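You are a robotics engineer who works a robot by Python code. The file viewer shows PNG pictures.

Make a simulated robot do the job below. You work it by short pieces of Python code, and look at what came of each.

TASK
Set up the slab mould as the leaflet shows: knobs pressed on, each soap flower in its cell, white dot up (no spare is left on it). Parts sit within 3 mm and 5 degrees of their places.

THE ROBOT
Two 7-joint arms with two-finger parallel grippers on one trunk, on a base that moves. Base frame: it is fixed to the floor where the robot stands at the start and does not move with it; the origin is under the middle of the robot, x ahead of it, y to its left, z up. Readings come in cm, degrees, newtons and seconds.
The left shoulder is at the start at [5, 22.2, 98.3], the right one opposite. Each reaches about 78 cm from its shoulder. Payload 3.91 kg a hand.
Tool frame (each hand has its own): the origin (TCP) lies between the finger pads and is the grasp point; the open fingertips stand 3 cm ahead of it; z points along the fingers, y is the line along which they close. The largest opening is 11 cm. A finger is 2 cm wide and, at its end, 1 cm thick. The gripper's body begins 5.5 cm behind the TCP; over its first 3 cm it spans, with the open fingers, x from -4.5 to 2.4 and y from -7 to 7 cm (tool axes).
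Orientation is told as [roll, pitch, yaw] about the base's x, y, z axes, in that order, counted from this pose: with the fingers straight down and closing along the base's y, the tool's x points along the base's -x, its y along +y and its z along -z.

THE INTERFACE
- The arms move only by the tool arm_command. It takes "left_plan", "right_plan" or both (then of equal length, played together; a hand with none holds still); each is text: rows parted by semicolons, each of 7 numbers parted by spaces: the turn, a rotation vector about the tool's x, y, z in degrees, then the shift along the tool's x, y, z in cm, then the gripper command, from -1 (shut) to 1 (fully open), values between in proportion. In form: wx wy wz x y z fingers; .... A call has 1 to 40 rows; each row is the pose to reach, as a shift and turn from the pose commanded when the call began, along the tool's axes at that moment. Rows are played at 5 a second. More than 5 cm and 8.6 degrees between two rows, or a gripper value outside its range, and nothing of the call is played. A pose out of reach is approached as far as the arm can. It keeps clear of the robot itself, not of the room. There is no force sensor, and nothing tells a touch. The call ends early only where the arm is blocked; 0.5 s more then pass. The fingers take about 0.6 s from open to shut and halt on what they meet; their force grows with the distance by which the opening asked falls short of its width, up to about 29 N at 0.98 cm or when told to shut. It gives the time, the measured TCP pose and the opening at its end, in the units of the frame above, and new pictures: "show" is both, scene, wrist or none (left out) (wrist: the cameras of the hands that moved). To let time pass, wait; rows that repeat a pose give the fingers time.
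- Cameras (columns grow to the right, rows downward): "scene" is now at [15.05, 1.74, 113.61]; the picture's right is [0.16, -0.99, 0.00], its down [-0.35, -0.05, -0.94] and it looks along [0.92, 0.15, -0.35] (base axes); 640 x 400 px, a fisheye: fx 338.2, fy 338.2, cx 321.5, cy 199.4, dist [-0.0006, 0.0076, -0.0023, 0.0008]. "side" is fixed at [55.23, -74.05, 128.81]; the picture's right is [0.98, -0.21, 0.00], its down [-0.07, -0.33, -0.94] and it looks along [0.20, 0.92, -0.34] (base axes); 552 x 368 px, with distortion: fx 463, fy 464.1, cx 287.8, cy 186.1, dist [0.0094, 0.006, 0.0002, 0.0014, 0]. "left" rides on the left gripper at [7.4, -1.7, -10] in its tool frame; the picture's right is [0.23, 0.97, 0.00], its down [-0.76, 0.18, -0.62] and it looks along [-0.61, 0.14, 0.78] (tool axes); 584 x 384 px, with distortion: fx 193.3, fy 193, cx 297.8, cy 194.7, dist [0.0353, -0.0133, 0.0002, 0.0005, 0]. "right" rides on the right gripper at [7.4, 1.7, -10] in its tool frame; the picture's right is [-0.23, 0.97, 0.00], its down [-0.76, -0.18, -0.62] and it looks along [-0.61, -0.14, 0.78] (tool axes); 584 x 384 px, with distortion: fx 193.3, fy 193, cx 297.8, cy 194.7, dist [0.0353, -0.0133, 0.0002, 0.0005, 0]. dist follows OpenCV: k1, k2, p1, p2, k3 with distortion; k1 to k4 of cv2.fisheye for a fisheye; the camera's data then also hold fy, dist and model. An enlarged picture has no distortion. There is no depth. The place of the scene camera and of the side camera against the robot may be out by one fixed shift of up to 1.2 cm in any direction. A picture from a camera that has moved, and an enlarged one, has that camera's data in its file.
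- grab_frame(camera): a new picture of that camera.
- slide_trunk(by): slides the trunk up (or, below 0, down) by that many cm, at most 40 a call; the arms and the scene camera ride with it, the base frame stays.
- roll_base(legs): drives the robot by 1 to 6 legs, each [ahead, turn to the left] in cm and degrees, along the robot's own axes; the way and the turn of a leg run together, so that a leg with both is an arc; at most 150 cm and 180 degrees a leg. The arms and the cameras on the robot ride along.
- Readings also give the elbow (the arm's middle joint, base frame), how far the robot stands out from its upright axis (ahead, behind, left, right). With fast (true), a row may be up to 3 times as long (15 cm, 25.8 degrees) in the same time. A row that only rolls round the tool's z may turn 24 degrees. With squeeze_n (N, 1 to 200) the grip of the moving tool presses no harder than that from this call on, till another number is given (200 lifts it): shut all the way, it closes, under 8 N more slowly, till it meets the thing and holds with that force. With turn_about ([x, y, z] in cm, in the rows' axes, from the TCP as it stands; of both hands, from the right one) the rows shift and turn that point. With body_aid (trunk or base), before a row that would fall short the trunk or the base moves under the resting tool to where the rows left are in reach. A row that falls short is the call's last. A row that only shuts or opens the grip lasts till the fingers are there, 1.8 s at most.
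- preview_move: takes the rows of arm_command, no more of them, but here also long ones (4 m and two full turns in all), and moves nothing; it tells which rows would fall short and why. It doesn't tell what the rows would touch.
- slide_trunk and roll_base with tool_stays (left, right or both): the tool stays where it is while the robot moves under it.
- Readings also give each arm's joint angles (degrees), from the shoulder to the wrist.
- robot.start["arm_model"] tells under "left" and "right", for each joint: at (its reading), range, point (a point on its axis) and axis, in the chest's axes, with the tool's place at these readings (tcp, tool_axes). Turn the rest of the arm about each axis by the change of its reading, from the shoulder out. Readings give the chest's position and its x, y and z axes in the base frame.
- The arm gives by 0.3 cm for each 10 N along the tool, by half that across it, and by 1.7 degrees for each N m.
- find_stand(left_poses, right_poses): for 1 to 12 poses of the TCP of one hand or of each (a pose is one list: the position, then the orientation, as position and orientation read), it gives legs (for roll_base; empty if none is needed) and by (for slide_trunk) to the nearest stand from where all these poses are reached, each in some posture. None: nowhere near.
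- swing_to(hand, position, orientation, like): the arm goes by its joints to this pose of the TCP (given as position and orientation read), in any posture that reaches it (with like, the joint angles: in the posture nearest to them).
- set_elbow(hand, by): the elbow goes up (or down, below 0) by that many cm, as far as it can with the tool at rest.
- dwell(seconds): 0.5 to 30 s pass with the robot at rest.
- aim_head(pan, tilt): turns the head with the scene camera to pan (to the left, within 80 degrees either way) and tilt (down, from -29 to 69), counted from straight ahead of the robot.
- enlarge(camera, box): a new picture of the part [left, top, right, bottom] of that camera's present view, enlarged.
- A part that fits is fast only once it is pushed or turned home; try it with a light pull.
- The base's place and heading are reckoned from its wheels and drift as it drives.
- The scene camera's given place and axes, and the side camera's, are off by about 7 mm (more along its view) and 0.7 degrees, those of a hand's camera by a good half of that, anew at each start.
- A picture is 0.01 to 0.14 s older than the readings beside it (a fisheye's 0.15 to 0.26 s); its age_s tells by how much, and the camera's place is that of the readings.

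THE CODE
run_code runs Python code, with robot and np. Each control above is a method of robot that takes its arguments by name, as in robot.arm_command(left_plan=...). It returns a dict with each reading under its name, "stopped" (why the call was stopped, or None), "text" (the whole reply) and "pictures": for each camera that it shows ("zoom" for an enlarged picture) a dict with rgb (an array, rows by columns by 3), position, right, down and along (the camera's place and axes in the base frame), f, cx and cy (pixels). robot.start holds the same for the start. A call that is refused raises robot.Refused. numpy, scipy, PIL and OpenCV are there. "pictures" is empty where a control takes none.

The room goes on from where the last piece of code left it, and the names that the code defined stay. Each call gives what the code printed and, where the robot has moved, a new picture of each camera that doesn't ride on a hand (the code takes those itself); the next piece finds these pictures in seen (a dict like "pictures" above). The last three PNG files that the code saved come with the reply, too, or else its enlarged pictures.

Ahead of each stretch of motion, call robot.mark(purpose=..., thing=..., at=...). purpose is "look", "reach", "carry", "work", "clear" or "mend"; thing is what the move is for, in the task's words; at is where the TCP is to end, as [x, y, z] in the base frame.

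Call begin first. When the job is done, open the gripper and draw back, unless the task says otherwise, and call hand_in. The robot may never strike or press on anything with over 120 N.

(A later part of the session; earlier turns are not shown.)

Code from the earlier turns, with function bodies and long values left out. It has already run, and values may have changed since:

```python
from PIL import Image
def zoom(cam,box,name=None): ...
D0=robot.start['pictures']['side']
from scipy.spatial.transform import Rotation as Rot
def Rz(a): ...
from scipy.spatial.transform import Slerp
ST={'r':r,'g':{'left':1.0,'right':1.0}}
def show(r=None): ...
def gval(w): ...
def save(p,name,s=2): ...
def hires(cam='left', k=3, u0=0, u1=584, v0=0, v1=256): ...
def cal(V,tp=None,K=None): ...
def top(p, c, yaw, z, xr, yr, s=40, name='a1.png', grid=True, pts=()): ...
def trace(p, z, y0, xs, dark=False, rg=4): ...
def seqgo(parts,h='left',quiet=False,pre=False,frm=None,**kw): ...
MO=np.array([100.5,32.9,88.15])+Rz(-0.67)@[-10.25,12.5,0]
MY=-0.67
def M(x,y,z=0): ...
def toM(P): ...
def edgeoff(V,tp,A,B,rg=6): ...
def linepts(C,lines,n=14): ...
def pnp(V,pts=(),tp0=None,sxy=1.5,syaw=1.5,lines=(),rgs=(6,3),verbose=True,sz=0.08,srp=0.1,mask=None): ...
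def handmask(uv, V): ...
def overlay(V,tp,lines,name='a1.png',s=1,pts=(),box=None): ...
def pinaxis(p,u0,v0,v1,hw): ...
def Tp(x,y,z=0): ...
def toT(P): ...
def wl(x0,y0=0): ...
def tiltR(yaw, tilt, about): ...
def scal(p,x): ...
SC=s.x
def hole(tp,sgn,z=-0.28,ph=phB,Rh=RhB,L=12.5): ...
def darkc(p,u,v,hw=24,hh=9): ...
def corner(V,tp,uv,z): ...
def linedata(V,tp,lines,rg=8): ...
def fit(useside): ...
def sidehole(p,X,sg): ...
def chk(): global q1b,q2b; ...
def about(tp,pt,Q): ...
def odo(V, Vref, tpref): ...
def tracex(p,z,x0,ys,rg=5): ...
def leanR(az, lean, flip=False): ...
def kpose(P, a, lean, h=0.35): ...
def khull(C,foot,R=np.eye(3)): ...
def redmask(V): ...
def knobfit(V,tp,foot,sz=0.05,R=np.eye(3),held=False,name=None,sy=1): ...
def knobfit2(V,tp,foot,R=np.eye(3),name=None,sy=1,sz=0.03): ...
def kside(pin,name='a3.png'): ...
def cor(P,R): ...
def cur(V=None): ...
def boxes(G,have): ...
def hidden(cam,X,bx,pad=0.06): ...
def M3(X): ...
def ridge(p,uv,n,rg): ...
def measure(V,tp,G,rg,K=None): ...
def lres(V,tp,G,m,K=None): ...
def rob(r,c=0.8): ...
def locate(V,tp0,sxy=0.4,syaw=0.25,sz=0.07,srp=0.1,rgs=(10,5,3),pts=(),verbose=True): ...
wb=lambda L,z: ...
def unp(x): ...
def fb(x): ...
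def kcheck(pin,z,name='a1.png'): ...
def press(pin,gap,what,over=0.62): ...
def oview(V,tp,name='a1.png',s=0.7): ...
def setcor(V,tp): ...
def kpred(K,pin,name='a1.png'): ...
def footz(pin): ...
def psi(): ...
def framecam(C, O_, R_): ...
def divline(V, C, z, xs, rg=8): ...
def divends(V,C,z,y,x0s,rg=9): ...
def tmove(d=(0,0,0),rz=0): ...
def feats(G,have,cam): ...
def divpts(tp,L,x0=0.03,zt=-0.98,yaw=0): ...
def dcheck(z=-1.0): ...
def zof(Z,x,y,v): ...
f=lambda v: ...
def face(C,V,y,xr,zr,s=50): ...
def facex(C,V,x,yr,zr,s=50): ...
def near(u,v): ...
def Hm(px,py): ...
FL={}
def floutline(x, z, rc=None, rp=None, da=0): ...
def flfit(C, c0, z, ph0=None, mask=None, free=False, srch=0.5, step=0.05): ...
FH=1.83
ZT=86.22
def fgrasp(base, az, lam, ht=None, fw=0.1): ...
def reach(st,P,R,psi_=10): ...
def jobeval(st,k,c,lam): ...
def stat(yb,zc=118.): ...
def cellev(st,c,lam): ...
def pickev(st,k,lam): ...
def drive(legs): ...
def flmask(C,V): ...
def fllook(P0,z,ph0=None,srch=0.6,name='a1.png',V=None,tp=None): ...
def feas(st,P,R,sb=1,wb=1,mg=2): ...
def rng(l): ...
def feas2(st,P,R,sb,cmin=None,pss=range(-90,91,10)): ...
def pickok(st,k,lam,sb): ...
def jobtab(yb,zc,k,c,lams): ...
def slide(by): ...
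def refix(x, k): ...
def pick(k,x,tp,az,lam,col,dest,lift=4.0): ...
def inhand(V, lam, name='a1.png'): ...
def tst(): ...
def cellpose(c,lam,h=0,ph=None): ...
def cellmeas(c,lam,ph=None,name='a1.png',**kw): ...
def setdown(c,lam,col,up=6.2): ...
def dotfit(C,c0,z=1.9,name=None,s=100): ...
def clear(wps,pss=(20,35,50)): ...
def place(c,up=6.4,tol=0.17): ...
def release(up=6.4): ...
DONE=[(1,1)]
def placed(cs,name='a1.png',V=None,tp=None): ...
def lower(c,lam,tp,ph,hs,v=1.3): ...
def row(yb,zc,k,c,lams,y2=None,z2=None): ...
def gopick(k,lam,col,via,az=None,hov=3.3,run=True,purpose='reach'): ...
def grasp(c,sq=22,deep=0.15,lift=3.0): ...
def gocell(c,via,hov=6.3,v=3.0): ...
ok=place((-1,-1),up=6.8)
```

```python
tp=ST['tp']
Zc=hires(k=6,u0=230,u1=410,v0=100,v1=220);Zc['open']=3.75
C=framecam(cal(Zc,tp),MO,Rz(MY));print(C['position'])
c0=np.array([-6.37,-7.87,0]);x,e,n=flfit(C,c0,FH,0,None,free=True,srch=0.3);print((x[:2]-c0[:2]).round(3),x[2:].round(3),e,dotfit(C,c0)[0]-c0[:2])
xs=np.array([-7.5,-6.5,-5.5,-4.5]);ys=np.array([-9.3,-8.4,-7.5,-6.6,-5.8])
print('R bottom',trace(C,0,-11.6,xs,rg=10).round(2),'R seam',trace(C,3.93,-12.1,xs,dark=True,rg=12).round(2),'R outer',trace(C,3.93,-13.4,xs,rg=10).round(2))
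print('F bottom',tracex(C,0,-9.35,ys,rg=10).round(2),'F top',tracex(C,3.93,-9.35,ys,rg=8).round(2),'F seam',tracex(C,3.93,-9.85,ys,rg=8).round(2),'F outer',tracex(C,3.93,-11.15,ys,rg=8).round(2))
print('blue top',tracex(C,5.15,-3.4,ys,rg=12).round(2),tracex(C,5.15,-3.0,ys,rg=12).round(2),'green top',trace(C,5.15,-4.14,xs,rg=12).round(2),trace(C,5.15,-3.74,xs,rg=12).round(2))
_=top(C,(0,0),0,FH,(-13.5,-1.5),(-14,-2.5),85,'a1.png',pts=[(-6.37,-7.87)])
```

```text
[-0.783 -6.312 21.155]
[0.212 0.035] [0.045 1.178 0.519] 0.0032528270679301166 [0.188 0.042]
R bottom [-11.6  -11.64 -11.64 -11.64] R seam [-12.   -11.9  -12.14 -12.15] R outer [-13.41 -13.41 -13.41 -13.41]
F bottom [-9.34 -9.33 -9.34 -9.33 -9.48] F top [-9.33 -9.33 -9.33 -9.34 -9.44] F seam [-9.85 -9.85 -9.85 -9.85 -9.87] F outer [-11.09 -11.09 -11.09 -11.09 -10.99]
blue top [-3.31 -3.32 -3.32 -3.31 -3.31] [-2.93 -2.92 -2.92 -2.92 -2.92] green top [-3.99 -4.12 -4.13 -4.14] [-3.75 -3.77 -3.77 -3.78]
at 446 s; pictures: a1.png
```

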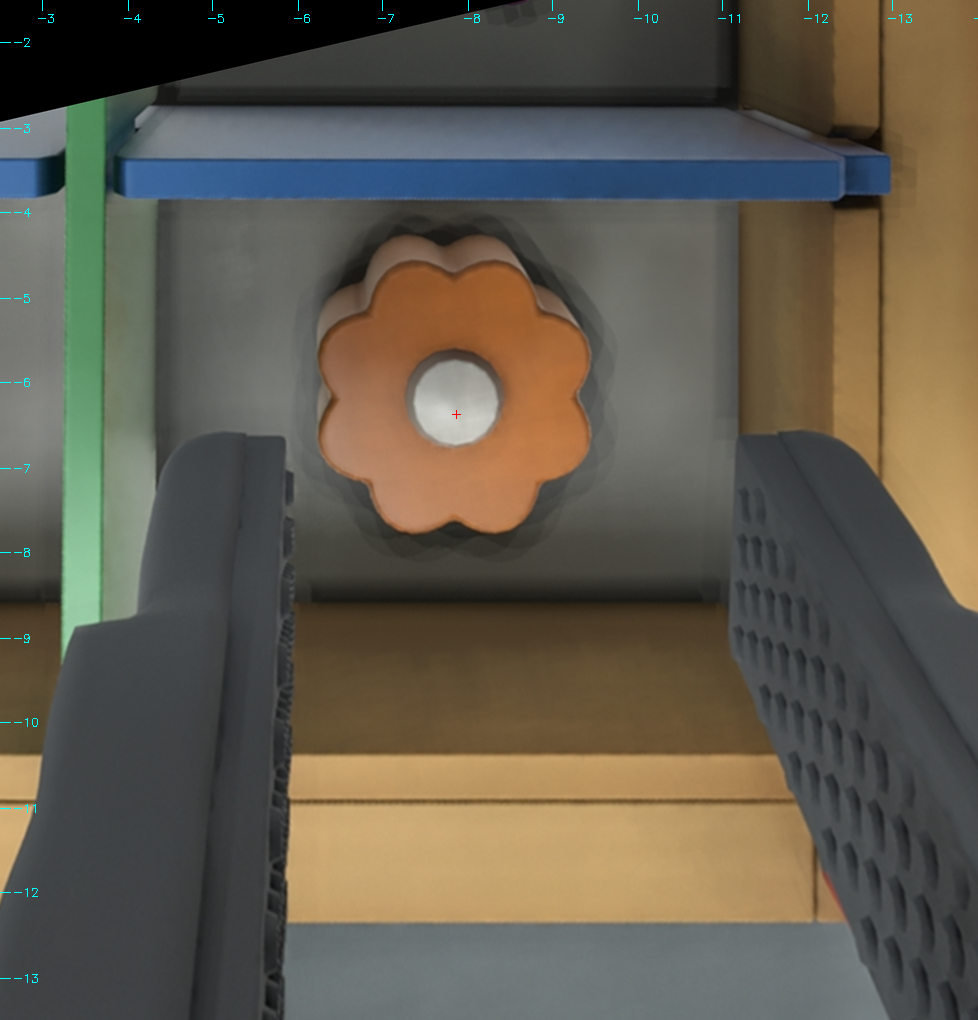

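```python
FL[(3,2)]['x'][:2]+=[-0.15,0.0]
gopick((3,2),13,'yellow',[(86.5,25,98.6),(89.8,-1,95.8)],az=FL[(3,2)]['x'][2]-45)
```

```text
az -39.7 grasp psi 0..45 D 55.7 [(16, np.float64(11.4))]
every row is in reach
t 449.8 stop None | L [90.55, -15.93, 93.3] [0.2, 13.1, 140.5] open 4.87 
  q [-53.7, 125.4, -17.2, 46.7, -13.8, 51.5, -0.8] elbow [66.18, 3.33, 122.39] base [18.51, 21.33, -88.2] chest z 114.1
(14, np.float64(23.6))
[ 91.38 -15.98   5.4 ] 0.008 56 expected [ 91.29 -16.02   5.35] tool [ 90.93 -15.71  93.26] cmd [ 90.97 -15.75  92.94]
at 450 s; pictures: scene, side, a1.png
```

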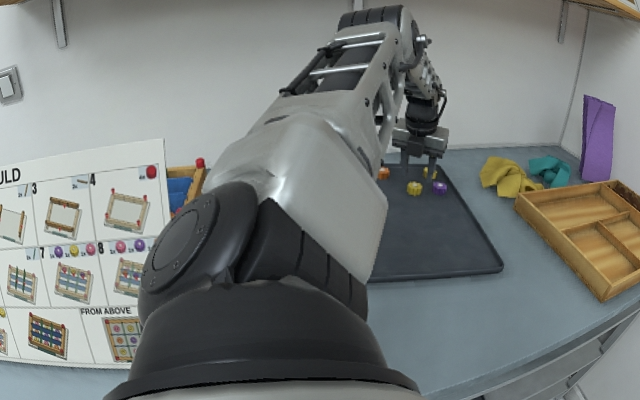

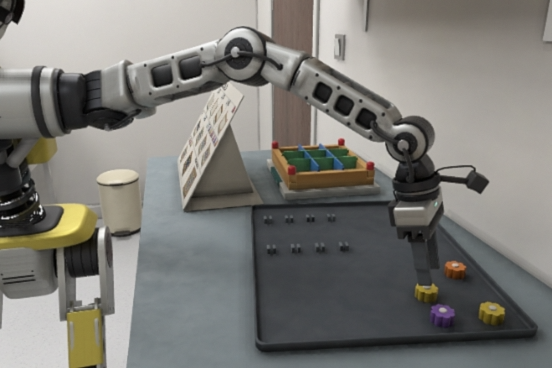

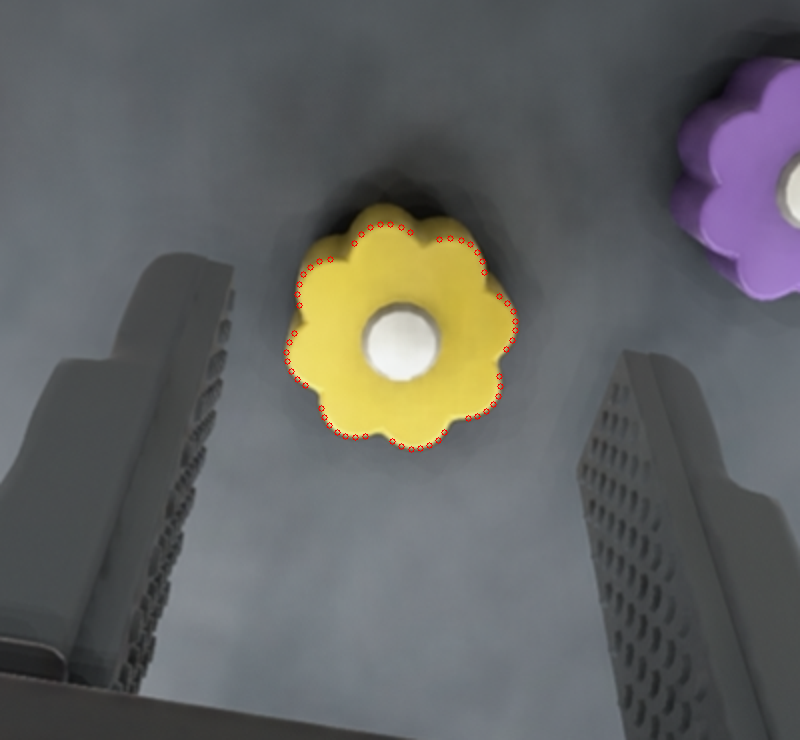

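```python
if grasp((-1,1),deep=0.05):
    P0,R0=ST['cmd'];Pc,Rc=cellpose((-1,1),13,7.2,ST['ph']);Pe=Pc+[1.4,-16.5,0];Re=Rz(-0.9)@Rc
    sl=Slerp([0,1],Rot.from_matrix(np.array([R0,Re])))
    wps=[(np.array([89.8,-3,96.2]),sl(0.35).as_matrix(),-1),(np.array([86.3,22,99.0]),sl(0.85).as_matrix(),-1),(Pe,Re,-1)]
    cl=clear(wps,(psi()[0]+18,));pr=seqgo([('m',wps,3.0)],frm=ST['cmd'],pre=True);print(cl,pr)
    if 'every' in pr and cl[0][1]>7.5:
        seqgo([('m',wps,3.0)],frm=ST['cmd']);print(psi())
        if ST['r']['left_opening']>2.9:
            tp,ph=cellmeas((-1,1),13);print(tst());placed([(-1,-1),(-1,0),(0,-1),(0,0)],name=None,V=dict(ST['V']),tp=tp)
```

```text
grip 3.24 z 89.64 wanted 89.59 stop None (11, np.float64(23.5))
in hand [-0.05 -0.01 -0.18] 0.005 32 top 1.83
   size 1.708
t 453.5 stop None | L [90.74, -15.96, 92.5] [0.1, 13.1, 139.9] open 3.24 
  q [-55.5, 124.8, -15.7, 45.9, -14.1, 51.1, -1.4] elbow [66.36, 3.19, 121.98] base [18.51, 21.33, -88.2] chest z 114.1
in hand [-0.05 -0.   -0.03] 0.004 33 top 1.83
   size 1.714
[(31, np.float64(10.5))] every row is in reach
t 457.9 stop None | L [84.86, 36.98, 98.86] [0.3, 13.2, 178.3] open 3.24 
  q [29.1, 146.9, -118.7, 89.7, -8.1, 37.3, -23.0] elbow [58.31, 30.38, 134.72] base [18.51, 21.33, -88.2] chest z 114.1
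(12, np.float64(11.5))
  Rs9:-0.2 Ro10:1.6 Rb9:-0.8 Ls8:-0.2 Lo7:0.1 Lb7:1.7 Fs9:-0.3 Fo13:0.2 Fb7:-0.2 Rg6:-0.3 Lg3:-0.2 Fg3:0.6 | shift [-0.07 -0.   -0.02 -0.01 -0.03 -0.14] sd [0.03 0.02 0.07] M [-5.28 -8.42 10.68]
cor [0.156 0.196 0.   ] 0.03
in hand [-0.05  0.    0.37] 0.003 33 top 1.83
flower off centre [  1.47 -16.31   7.26] rpy [  0.2  13.2 178.4] psi (12, np.float64(11.5))
(np.float64(18.67322928921834), np.float64(21.496336434213937), -88.17438248126919, 114.1)
(-1, -1) off [0.46 0.19] turn 2.6 res 0.018 23 | dot None
(-1, 0) off [-0.03 -0.01] turn 0.4 res 0.005 56 | dot (array([-0.02, -0.  ]), np.float64(0.54))
(0, -1) off [ 0.04 -0.12] turn 0.1 res 0.009 56 | dot (array([ 0.03, -0.11]), np.float64(0.56))
(0, 0) off [ 0.01 -0.11] turn -0.3 res 0.006 50 | dot (array([-0.02, -0.09]), np.float64(0.57))
at 458 s; pictures: scene, side, a1.png
```

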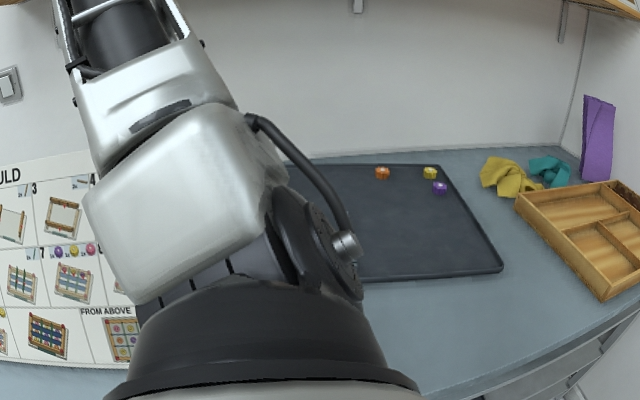

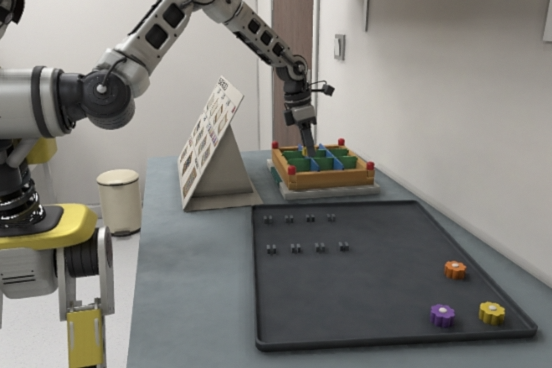

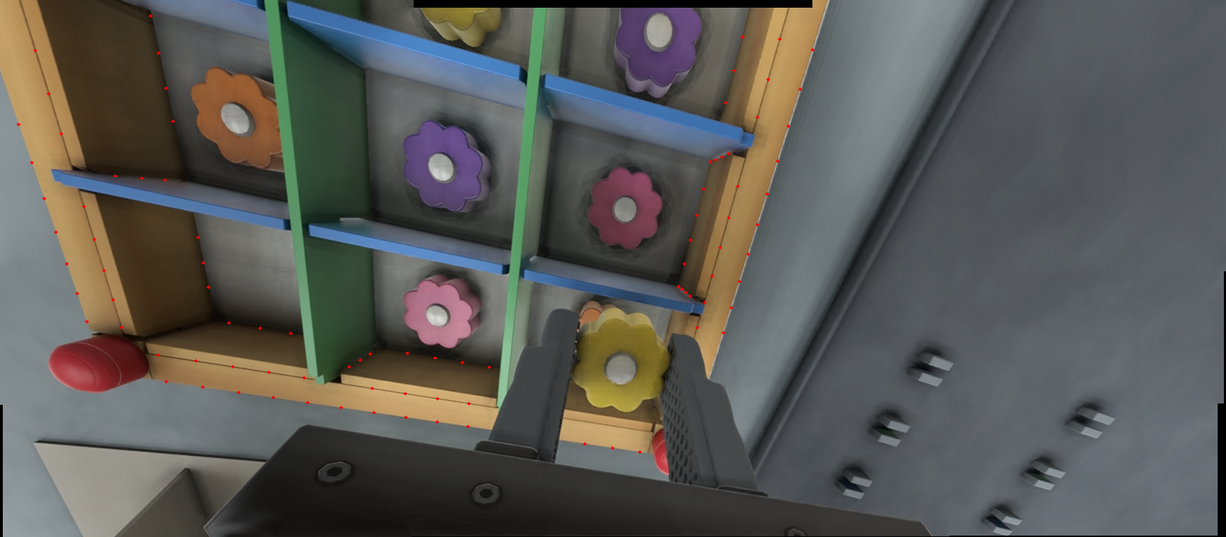

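```python
ST['cmd']=ST['tp']
drive([[-16.0,0.9]]);print(psi())
if ST['r']['left_opening']>2.9:
    tp,ph=cellmeas((-1,1),13,sxy=.6,syaw=.5,rgs=(16,8,4,3));print(tst())
    print([(ps,round(reach(tst(),*cellpose((-1,1),13,0,ph),ps)[1],1)) for ps in (psi()[0],20,5)])
```

```text
t 459.6 stop None | L [83.88, 54.27, 98.74] [0.3, 13.0, 179.2] open 3.24 
  q [29.1, 146.8, -118.7, 89.7, -8.1, 37.4, -22.9] elbow [57.25, 47.3, 134.48] base [18.23, 38.07, -87.1] chest z 113.96
(12, np.float64(11.1))
  Rs13:-0.0 Ro14:0.2 Rb15:-1.1 Ls9:-0.0 Lo10:0.3 Bb4:0.7 Fs6:-0.0 Fo8:-0.0 Fb4:0.1 pL11:-0.0 Rg6:-0.2 Bg1:-0.2 Fg3:0.3 | shift [ 0.08 -0.17  0.02 -0.02 -0.02  0.14] sd [0.04 0.02 0.1 ] M [-6.41  8.76 10.63]
cor [0.231 0.027 0.   ] 0.16
in hand [-0.04  0.    0.56] 0.006 32 top 1.83
flower off centre [0.34 0.88 7.21] rpy [  0.3  13.1 179.4] psi (12, np.float64(11.1))
(np.float64(18.507984513960807), np.float64(37.90990411928115), -86.93694909649079, 113.96)
[(12, np.float64(7.4)), (20, np.float64(6.8)), (5, np.float64(7.7))]
at 460 s; pictures: scene, side, a1.png
```

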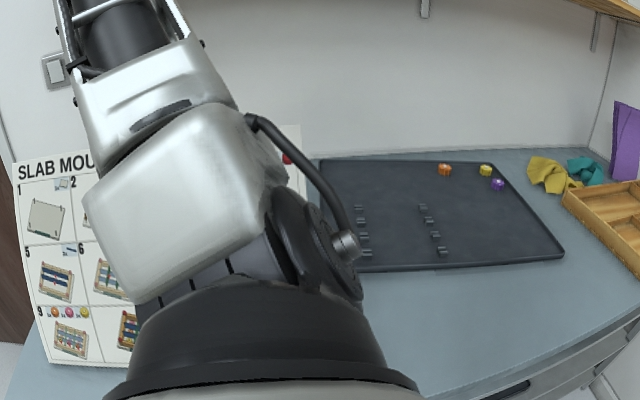

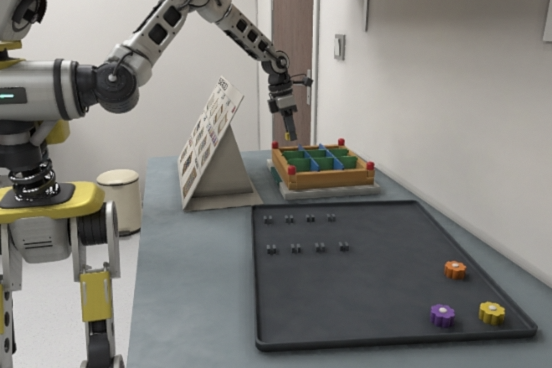

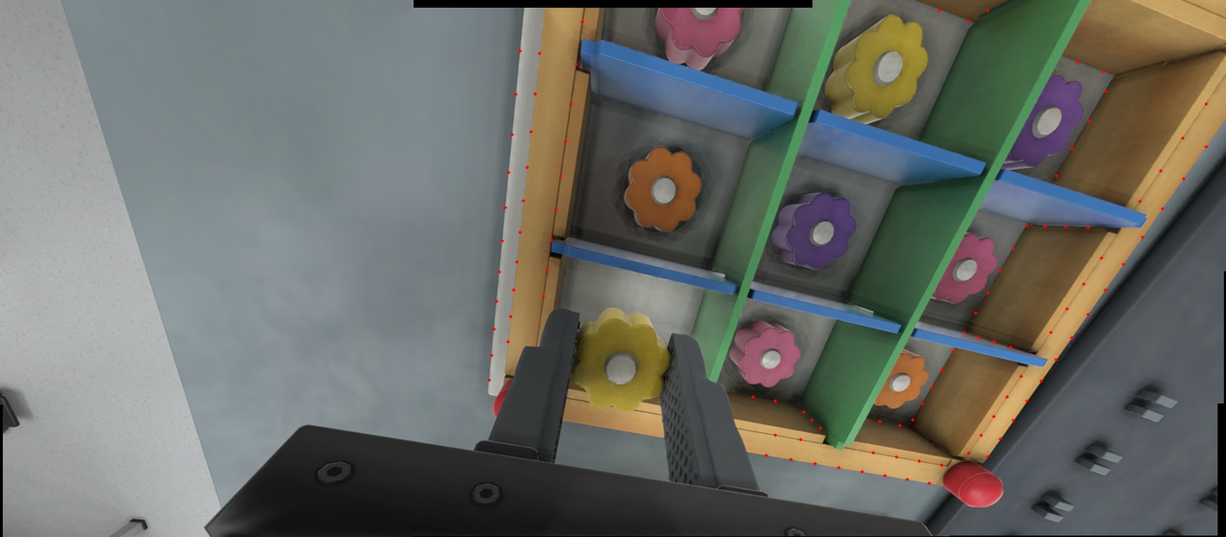

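```python
FF=np.array([0.0,0.03,0])
lower((-1,1),13,ST['tp'],ST['ph'],(6.1,1.0),1.1);show()
tp,ph=cellmeas((-1,1),13)
```

```text
t 461.9 stop None | L [83.56, 53.52, 92.42] [-0.1, 13.1, 179.2] open 3.24 
  q [33.0, 140.4, -122.2, 92.1, -8.4, 27.6, -22.3] elbow [59.9, 47.41, 131.62] base [18.22, 38.12, -87.1] chest z 113.96
  Rs5:-0.0 Ro5:0.3 Rb8:-1.8 Ls7:-0.2 Lo9:0.7 Fs2:0.3 Fb4:0.7 Rg4:0.7 Fg3:0.4 | shift [-0.09 -0.12  0.09 -0.02 -0.01  0.02] sd [0.04 0.01 0.12] M [-6.78  7.83  4.37]
cor [ 0.148 -0.095  0.   ] 0.18
in hand [-0.05  0.    0.42] 0.004 33 top 1.83
flower off centre [-0.03 -0.03  0.96] rpy [ -0.1  13.1 179.3] psi (9, np.float64(7.6))
at 462 s; pictures: scene, side, a1.png
```

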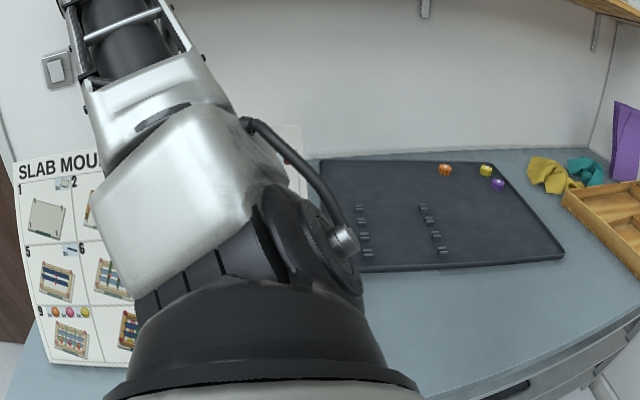

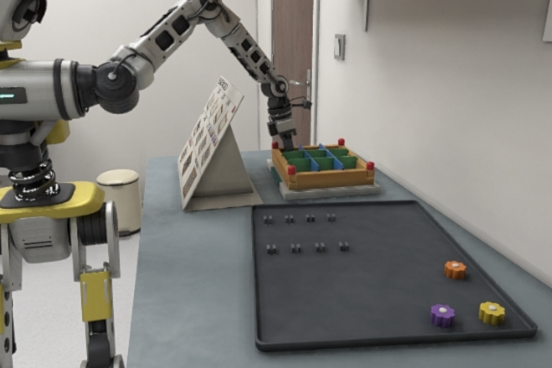

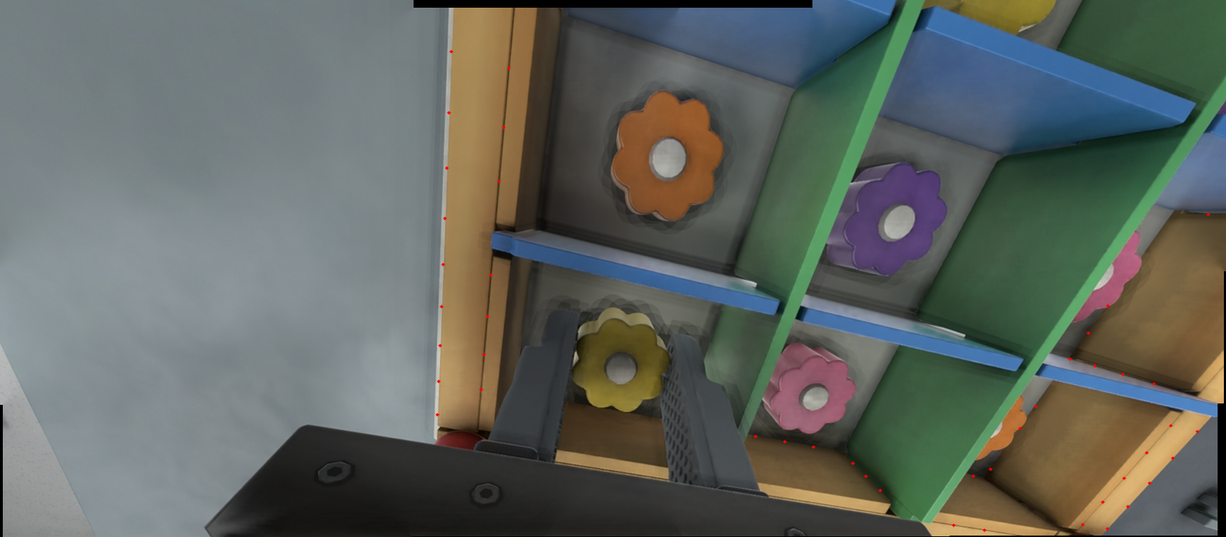

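```python
P,R=ST['cmd'];P=P+[0,0,-1.02]
seqgo([('m',[(P,R,-1)],0.6)],frm=ST['cmd'],quiet=True)
tp,ph=cellmeas((-1,1),13,name=None)
off=toM(tp[0]+tp[1]@ph)-[-6.37,7.87,0]
if np.linalg.norm(off[:2])<0.14 and abs(off[2])<0.25:
    Pend=M(-3.5,0,19.0)
    wps=[(P+[0,0,8.5],R,gval(3.75)),(Pend,R,1.0)]
    print(seqgo([('m',wps,2.5)],frm=ST['cmd'],pre=True),clear(wps,(15,30)))
    robot.mark(purpose='clear',thing='yellow soap flower',at=Pend.round(1).tolist())
    seqgo([('g',gval(3.75),2),('m',wps,2.4)],frm=ST['cmd']);DONE.append((-1,1));print(psi())
    placed(DONE)
else: oview(ST['V'],tp,'a1.png')
```

```text
Rs4:-0.1 Ro3:0.4 Rb4:-0.4 Ls8:0.1 Lo9:-0.7 Fb2:1.3 Rg3:0.2 Fg3:0.1 | shift [ 0.08  0.11 -0.01 -0.01 -0.    0.02] sd [0.04 0.01 0.11] M [-6.82  7.87  3.39]
cor [0.224 0.019 0.   ] 0.21
in hand [-0.05  0.    0.27] 0.003 33 top 1.83
flower off centre [-0.08  0.01 -0.03] rpy [ -0.2  13.  179.3] psi (10, np.float64(7.1))
every row is in reach [(15, np.float64(8.0)), (30, np.float64(7.0))]
t 466.2 stop None | L [86.63, 45.52, 107.05] [-0.2, 13.0, 179.2] open 10.96 
  q [-0.3, 146.7, -108.0, 87.8, 18.3, 49.0, -28.3] elbow [58.43, 35.01, 137.92] base [18.22, 38.12, -87.1] chest z 114.0
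(-12, np.float64(18.1))
  Rs10:-0.3 Ro12:-0.3 Rb14:-0.6 Ls10:0.2 Lo12:0.5 Lb10:0.8 Bs9:0.2 Bo8:0.2 Bb15:0.0 Fs12:-0.6 Fo14:-0.6 Fb13:-0.4 Rg6:-0.7 Lg5:0.3 Bg6:1.0 Fg6:0.3 | shift [-0.1  -0.02  0.01 -0.   -0.05 -0.01] sd [0.03 0.04 0.07] M [-3.57 -0.11 18.95]
cor [0.151 0.007 0.   ] 0.2
(1, 1) off [0.09 0.02] turn -0.3 res 0.007 50 | dot (array([0.08, 0.04]), np.float64(0.56))
(1, 0) off [-0.12 -0.05] turn 0.0 res 0.024 56 | dot (array([-0.07, -0.06]), np.float64(0.56))
(1, -1) off [-0.04 -0.08] turn 0.2 res 0.011 54 | dot (array([-0.04, -0.08]), np.float64(0.59))
(0, 1) off [-0.05 -0.12] turn 0.6 res 0.006 56 | dot (array([-0.05, -0.13]), np.float64(0.55))
(0, 0) off [-0.03 -0.03] turn 0.3 res 0.009 56 | dot (array([-0.04, -0.02]), np.float64(0.57))
(0, -1) off [ 0.02 -0.08] turn -0.2 res 0.007 53 | dot (array([ 0.01, -0.09]), np.float64(0.56))
(-1, 0) off [-0.07  0.03] turn 0.2 res 0.006 56 | dot (array([-0.07,  0.05]), np.float64(0.54))
(-1, -1) off [0.14 0.07] turn 0.5 res 0.011 56 | dot (array([0.15, 0.08]), np.float64(0.55))
(-1, 1) off [-0.1  0. ] turn 0.5 res 0.007 42 | dot None
at 466 s; pictures: scene, side, a1.png
```

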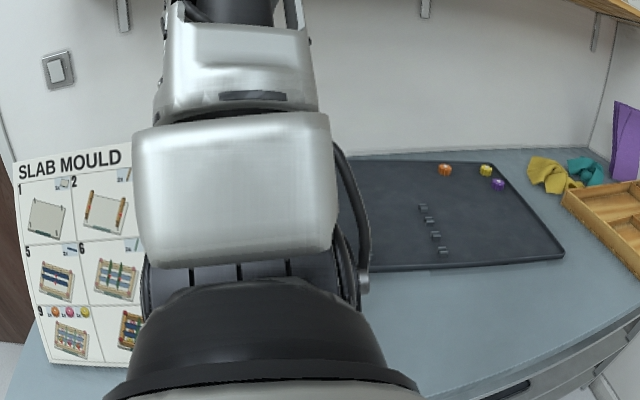

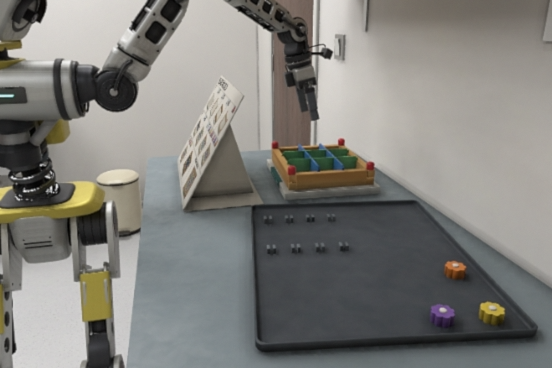

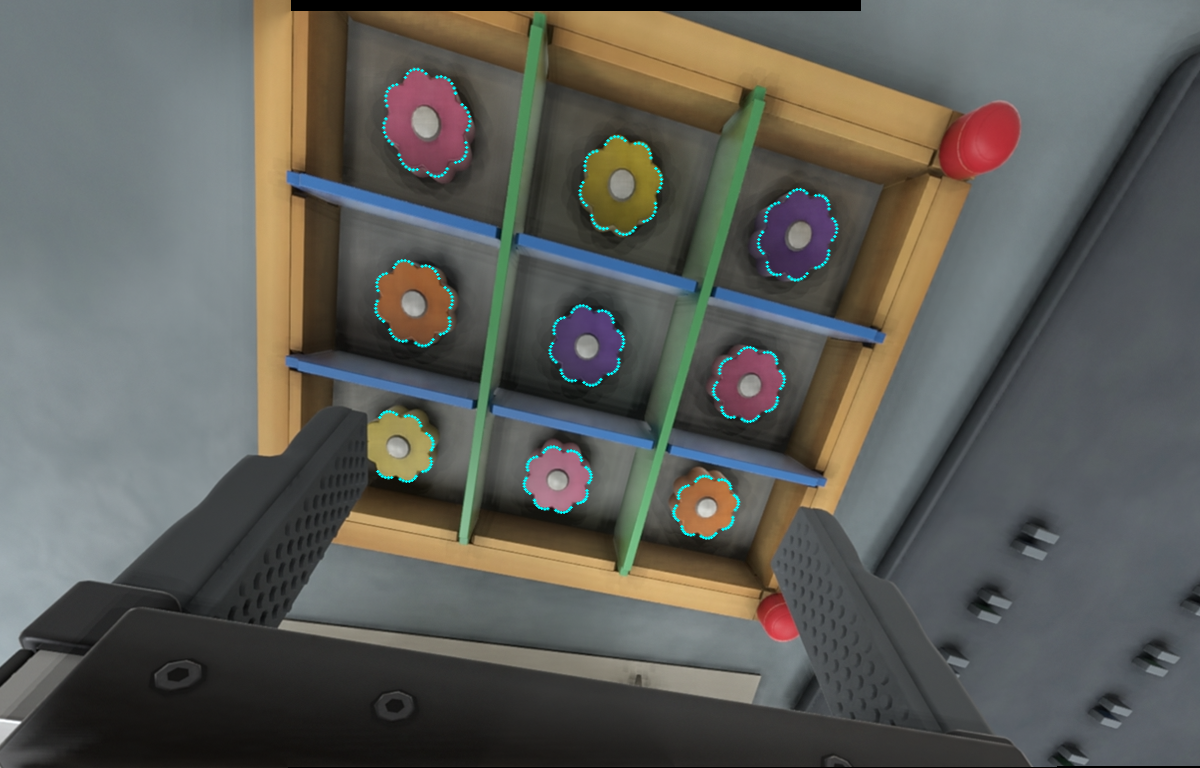

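```python
Z=scal(zoom('side',[268,128,384,202]),SC);save(Z,'a2.png',2.2)
V=ST['V'];tp=ST['tp'];C=framecam(cal(V,tp),MO,Rz(MY))
ys=np.array([-9.,-7,-2,0,2,7,9]);xs=np.array([-8.,-6,-1,1,6,8])
for x0 in (3.2,-3.2): print('blue',x0,((tracex(C,5.15,x0-.2,ys,rg=5)+tracex(C,5.15,x0+.2,ys,rg=5))/2).round(2))
for y0 in (3.94,-3.94): print('green',y0,((trace(C,5.15,y0-.2,xs,rg=4)+trace(C,5.15,y0+.2,xs,rg=4))/2).round(2))
_=top(C,(0,0),0,3.5,(-13.5,12.5),(-15.5,15.5),36,'a1.png',grid=False)
D1=robot.grab_frame(camera='side')['pictures']['side']
Image.fromarray(np.hstack([D0['rgb'],D1['rgb']])).save('a3.png')
```

```text
blue 3.2 [3.2  3.2  3.21 3.21 3.22 3.23 3.23]
blue -3.2 [-3.16 -3.17 -3.15 -3.16 -3.15 -3.15 -3.15]
green 3.94 [3.91 3.92 3.92 3.9  3.92 3.93]
green -3.94 [-3.92 -3.93 -3.96 -3.97 -4.   -4.02]
at 466 s; pictures: a2.png, a1.png, a3.png
```

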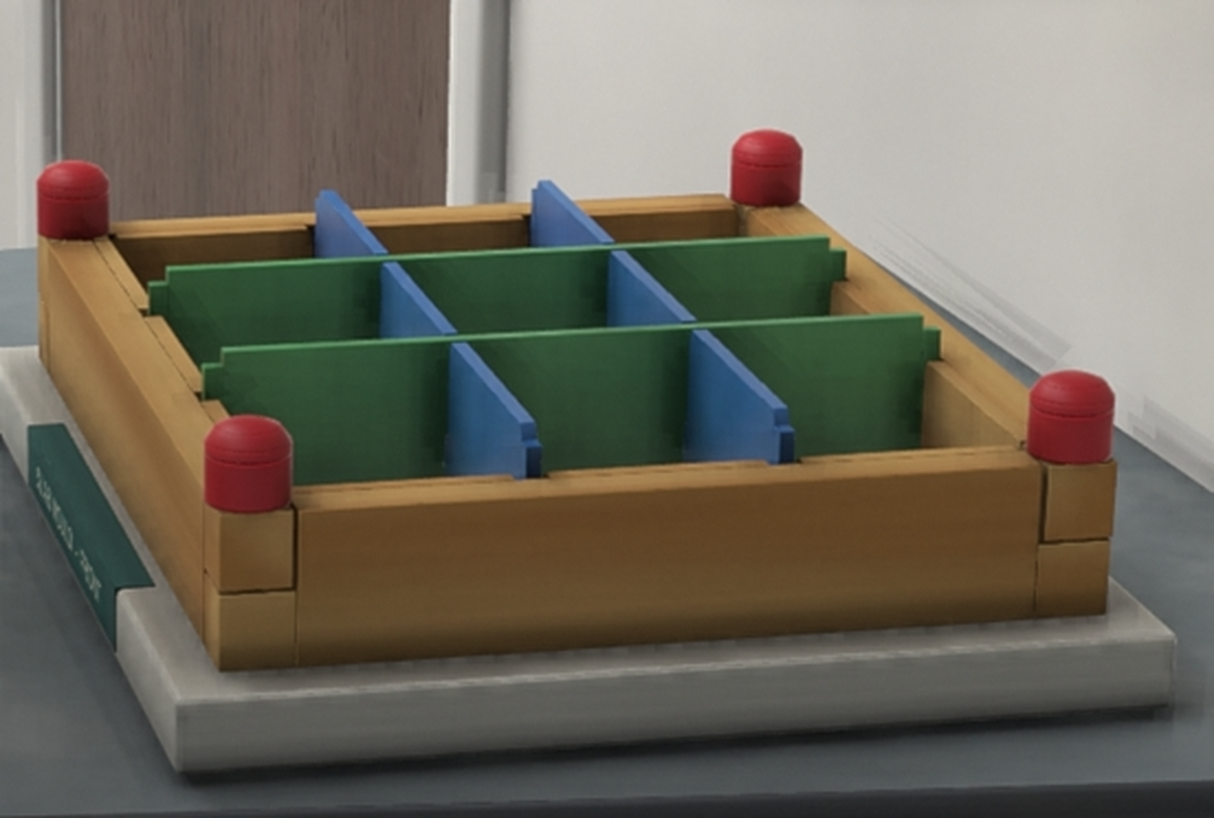

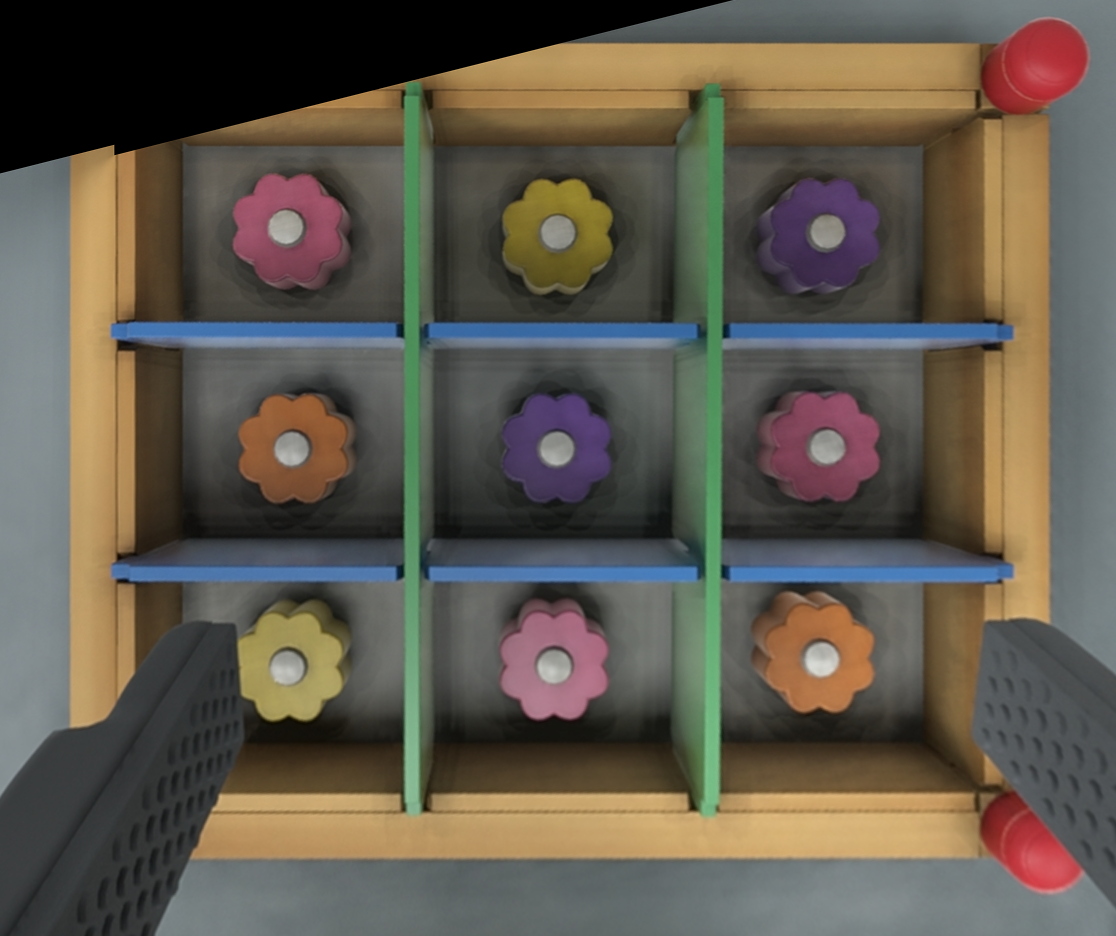

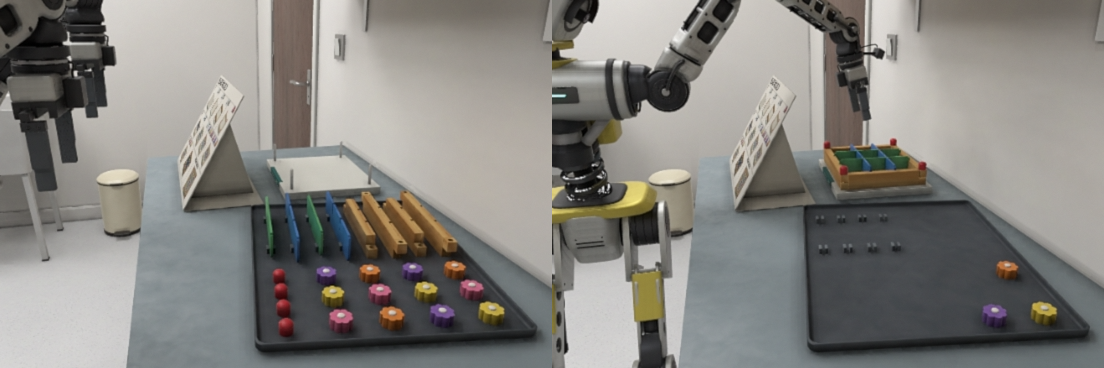

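Request:
hand_in()

```text
Handed in.
```

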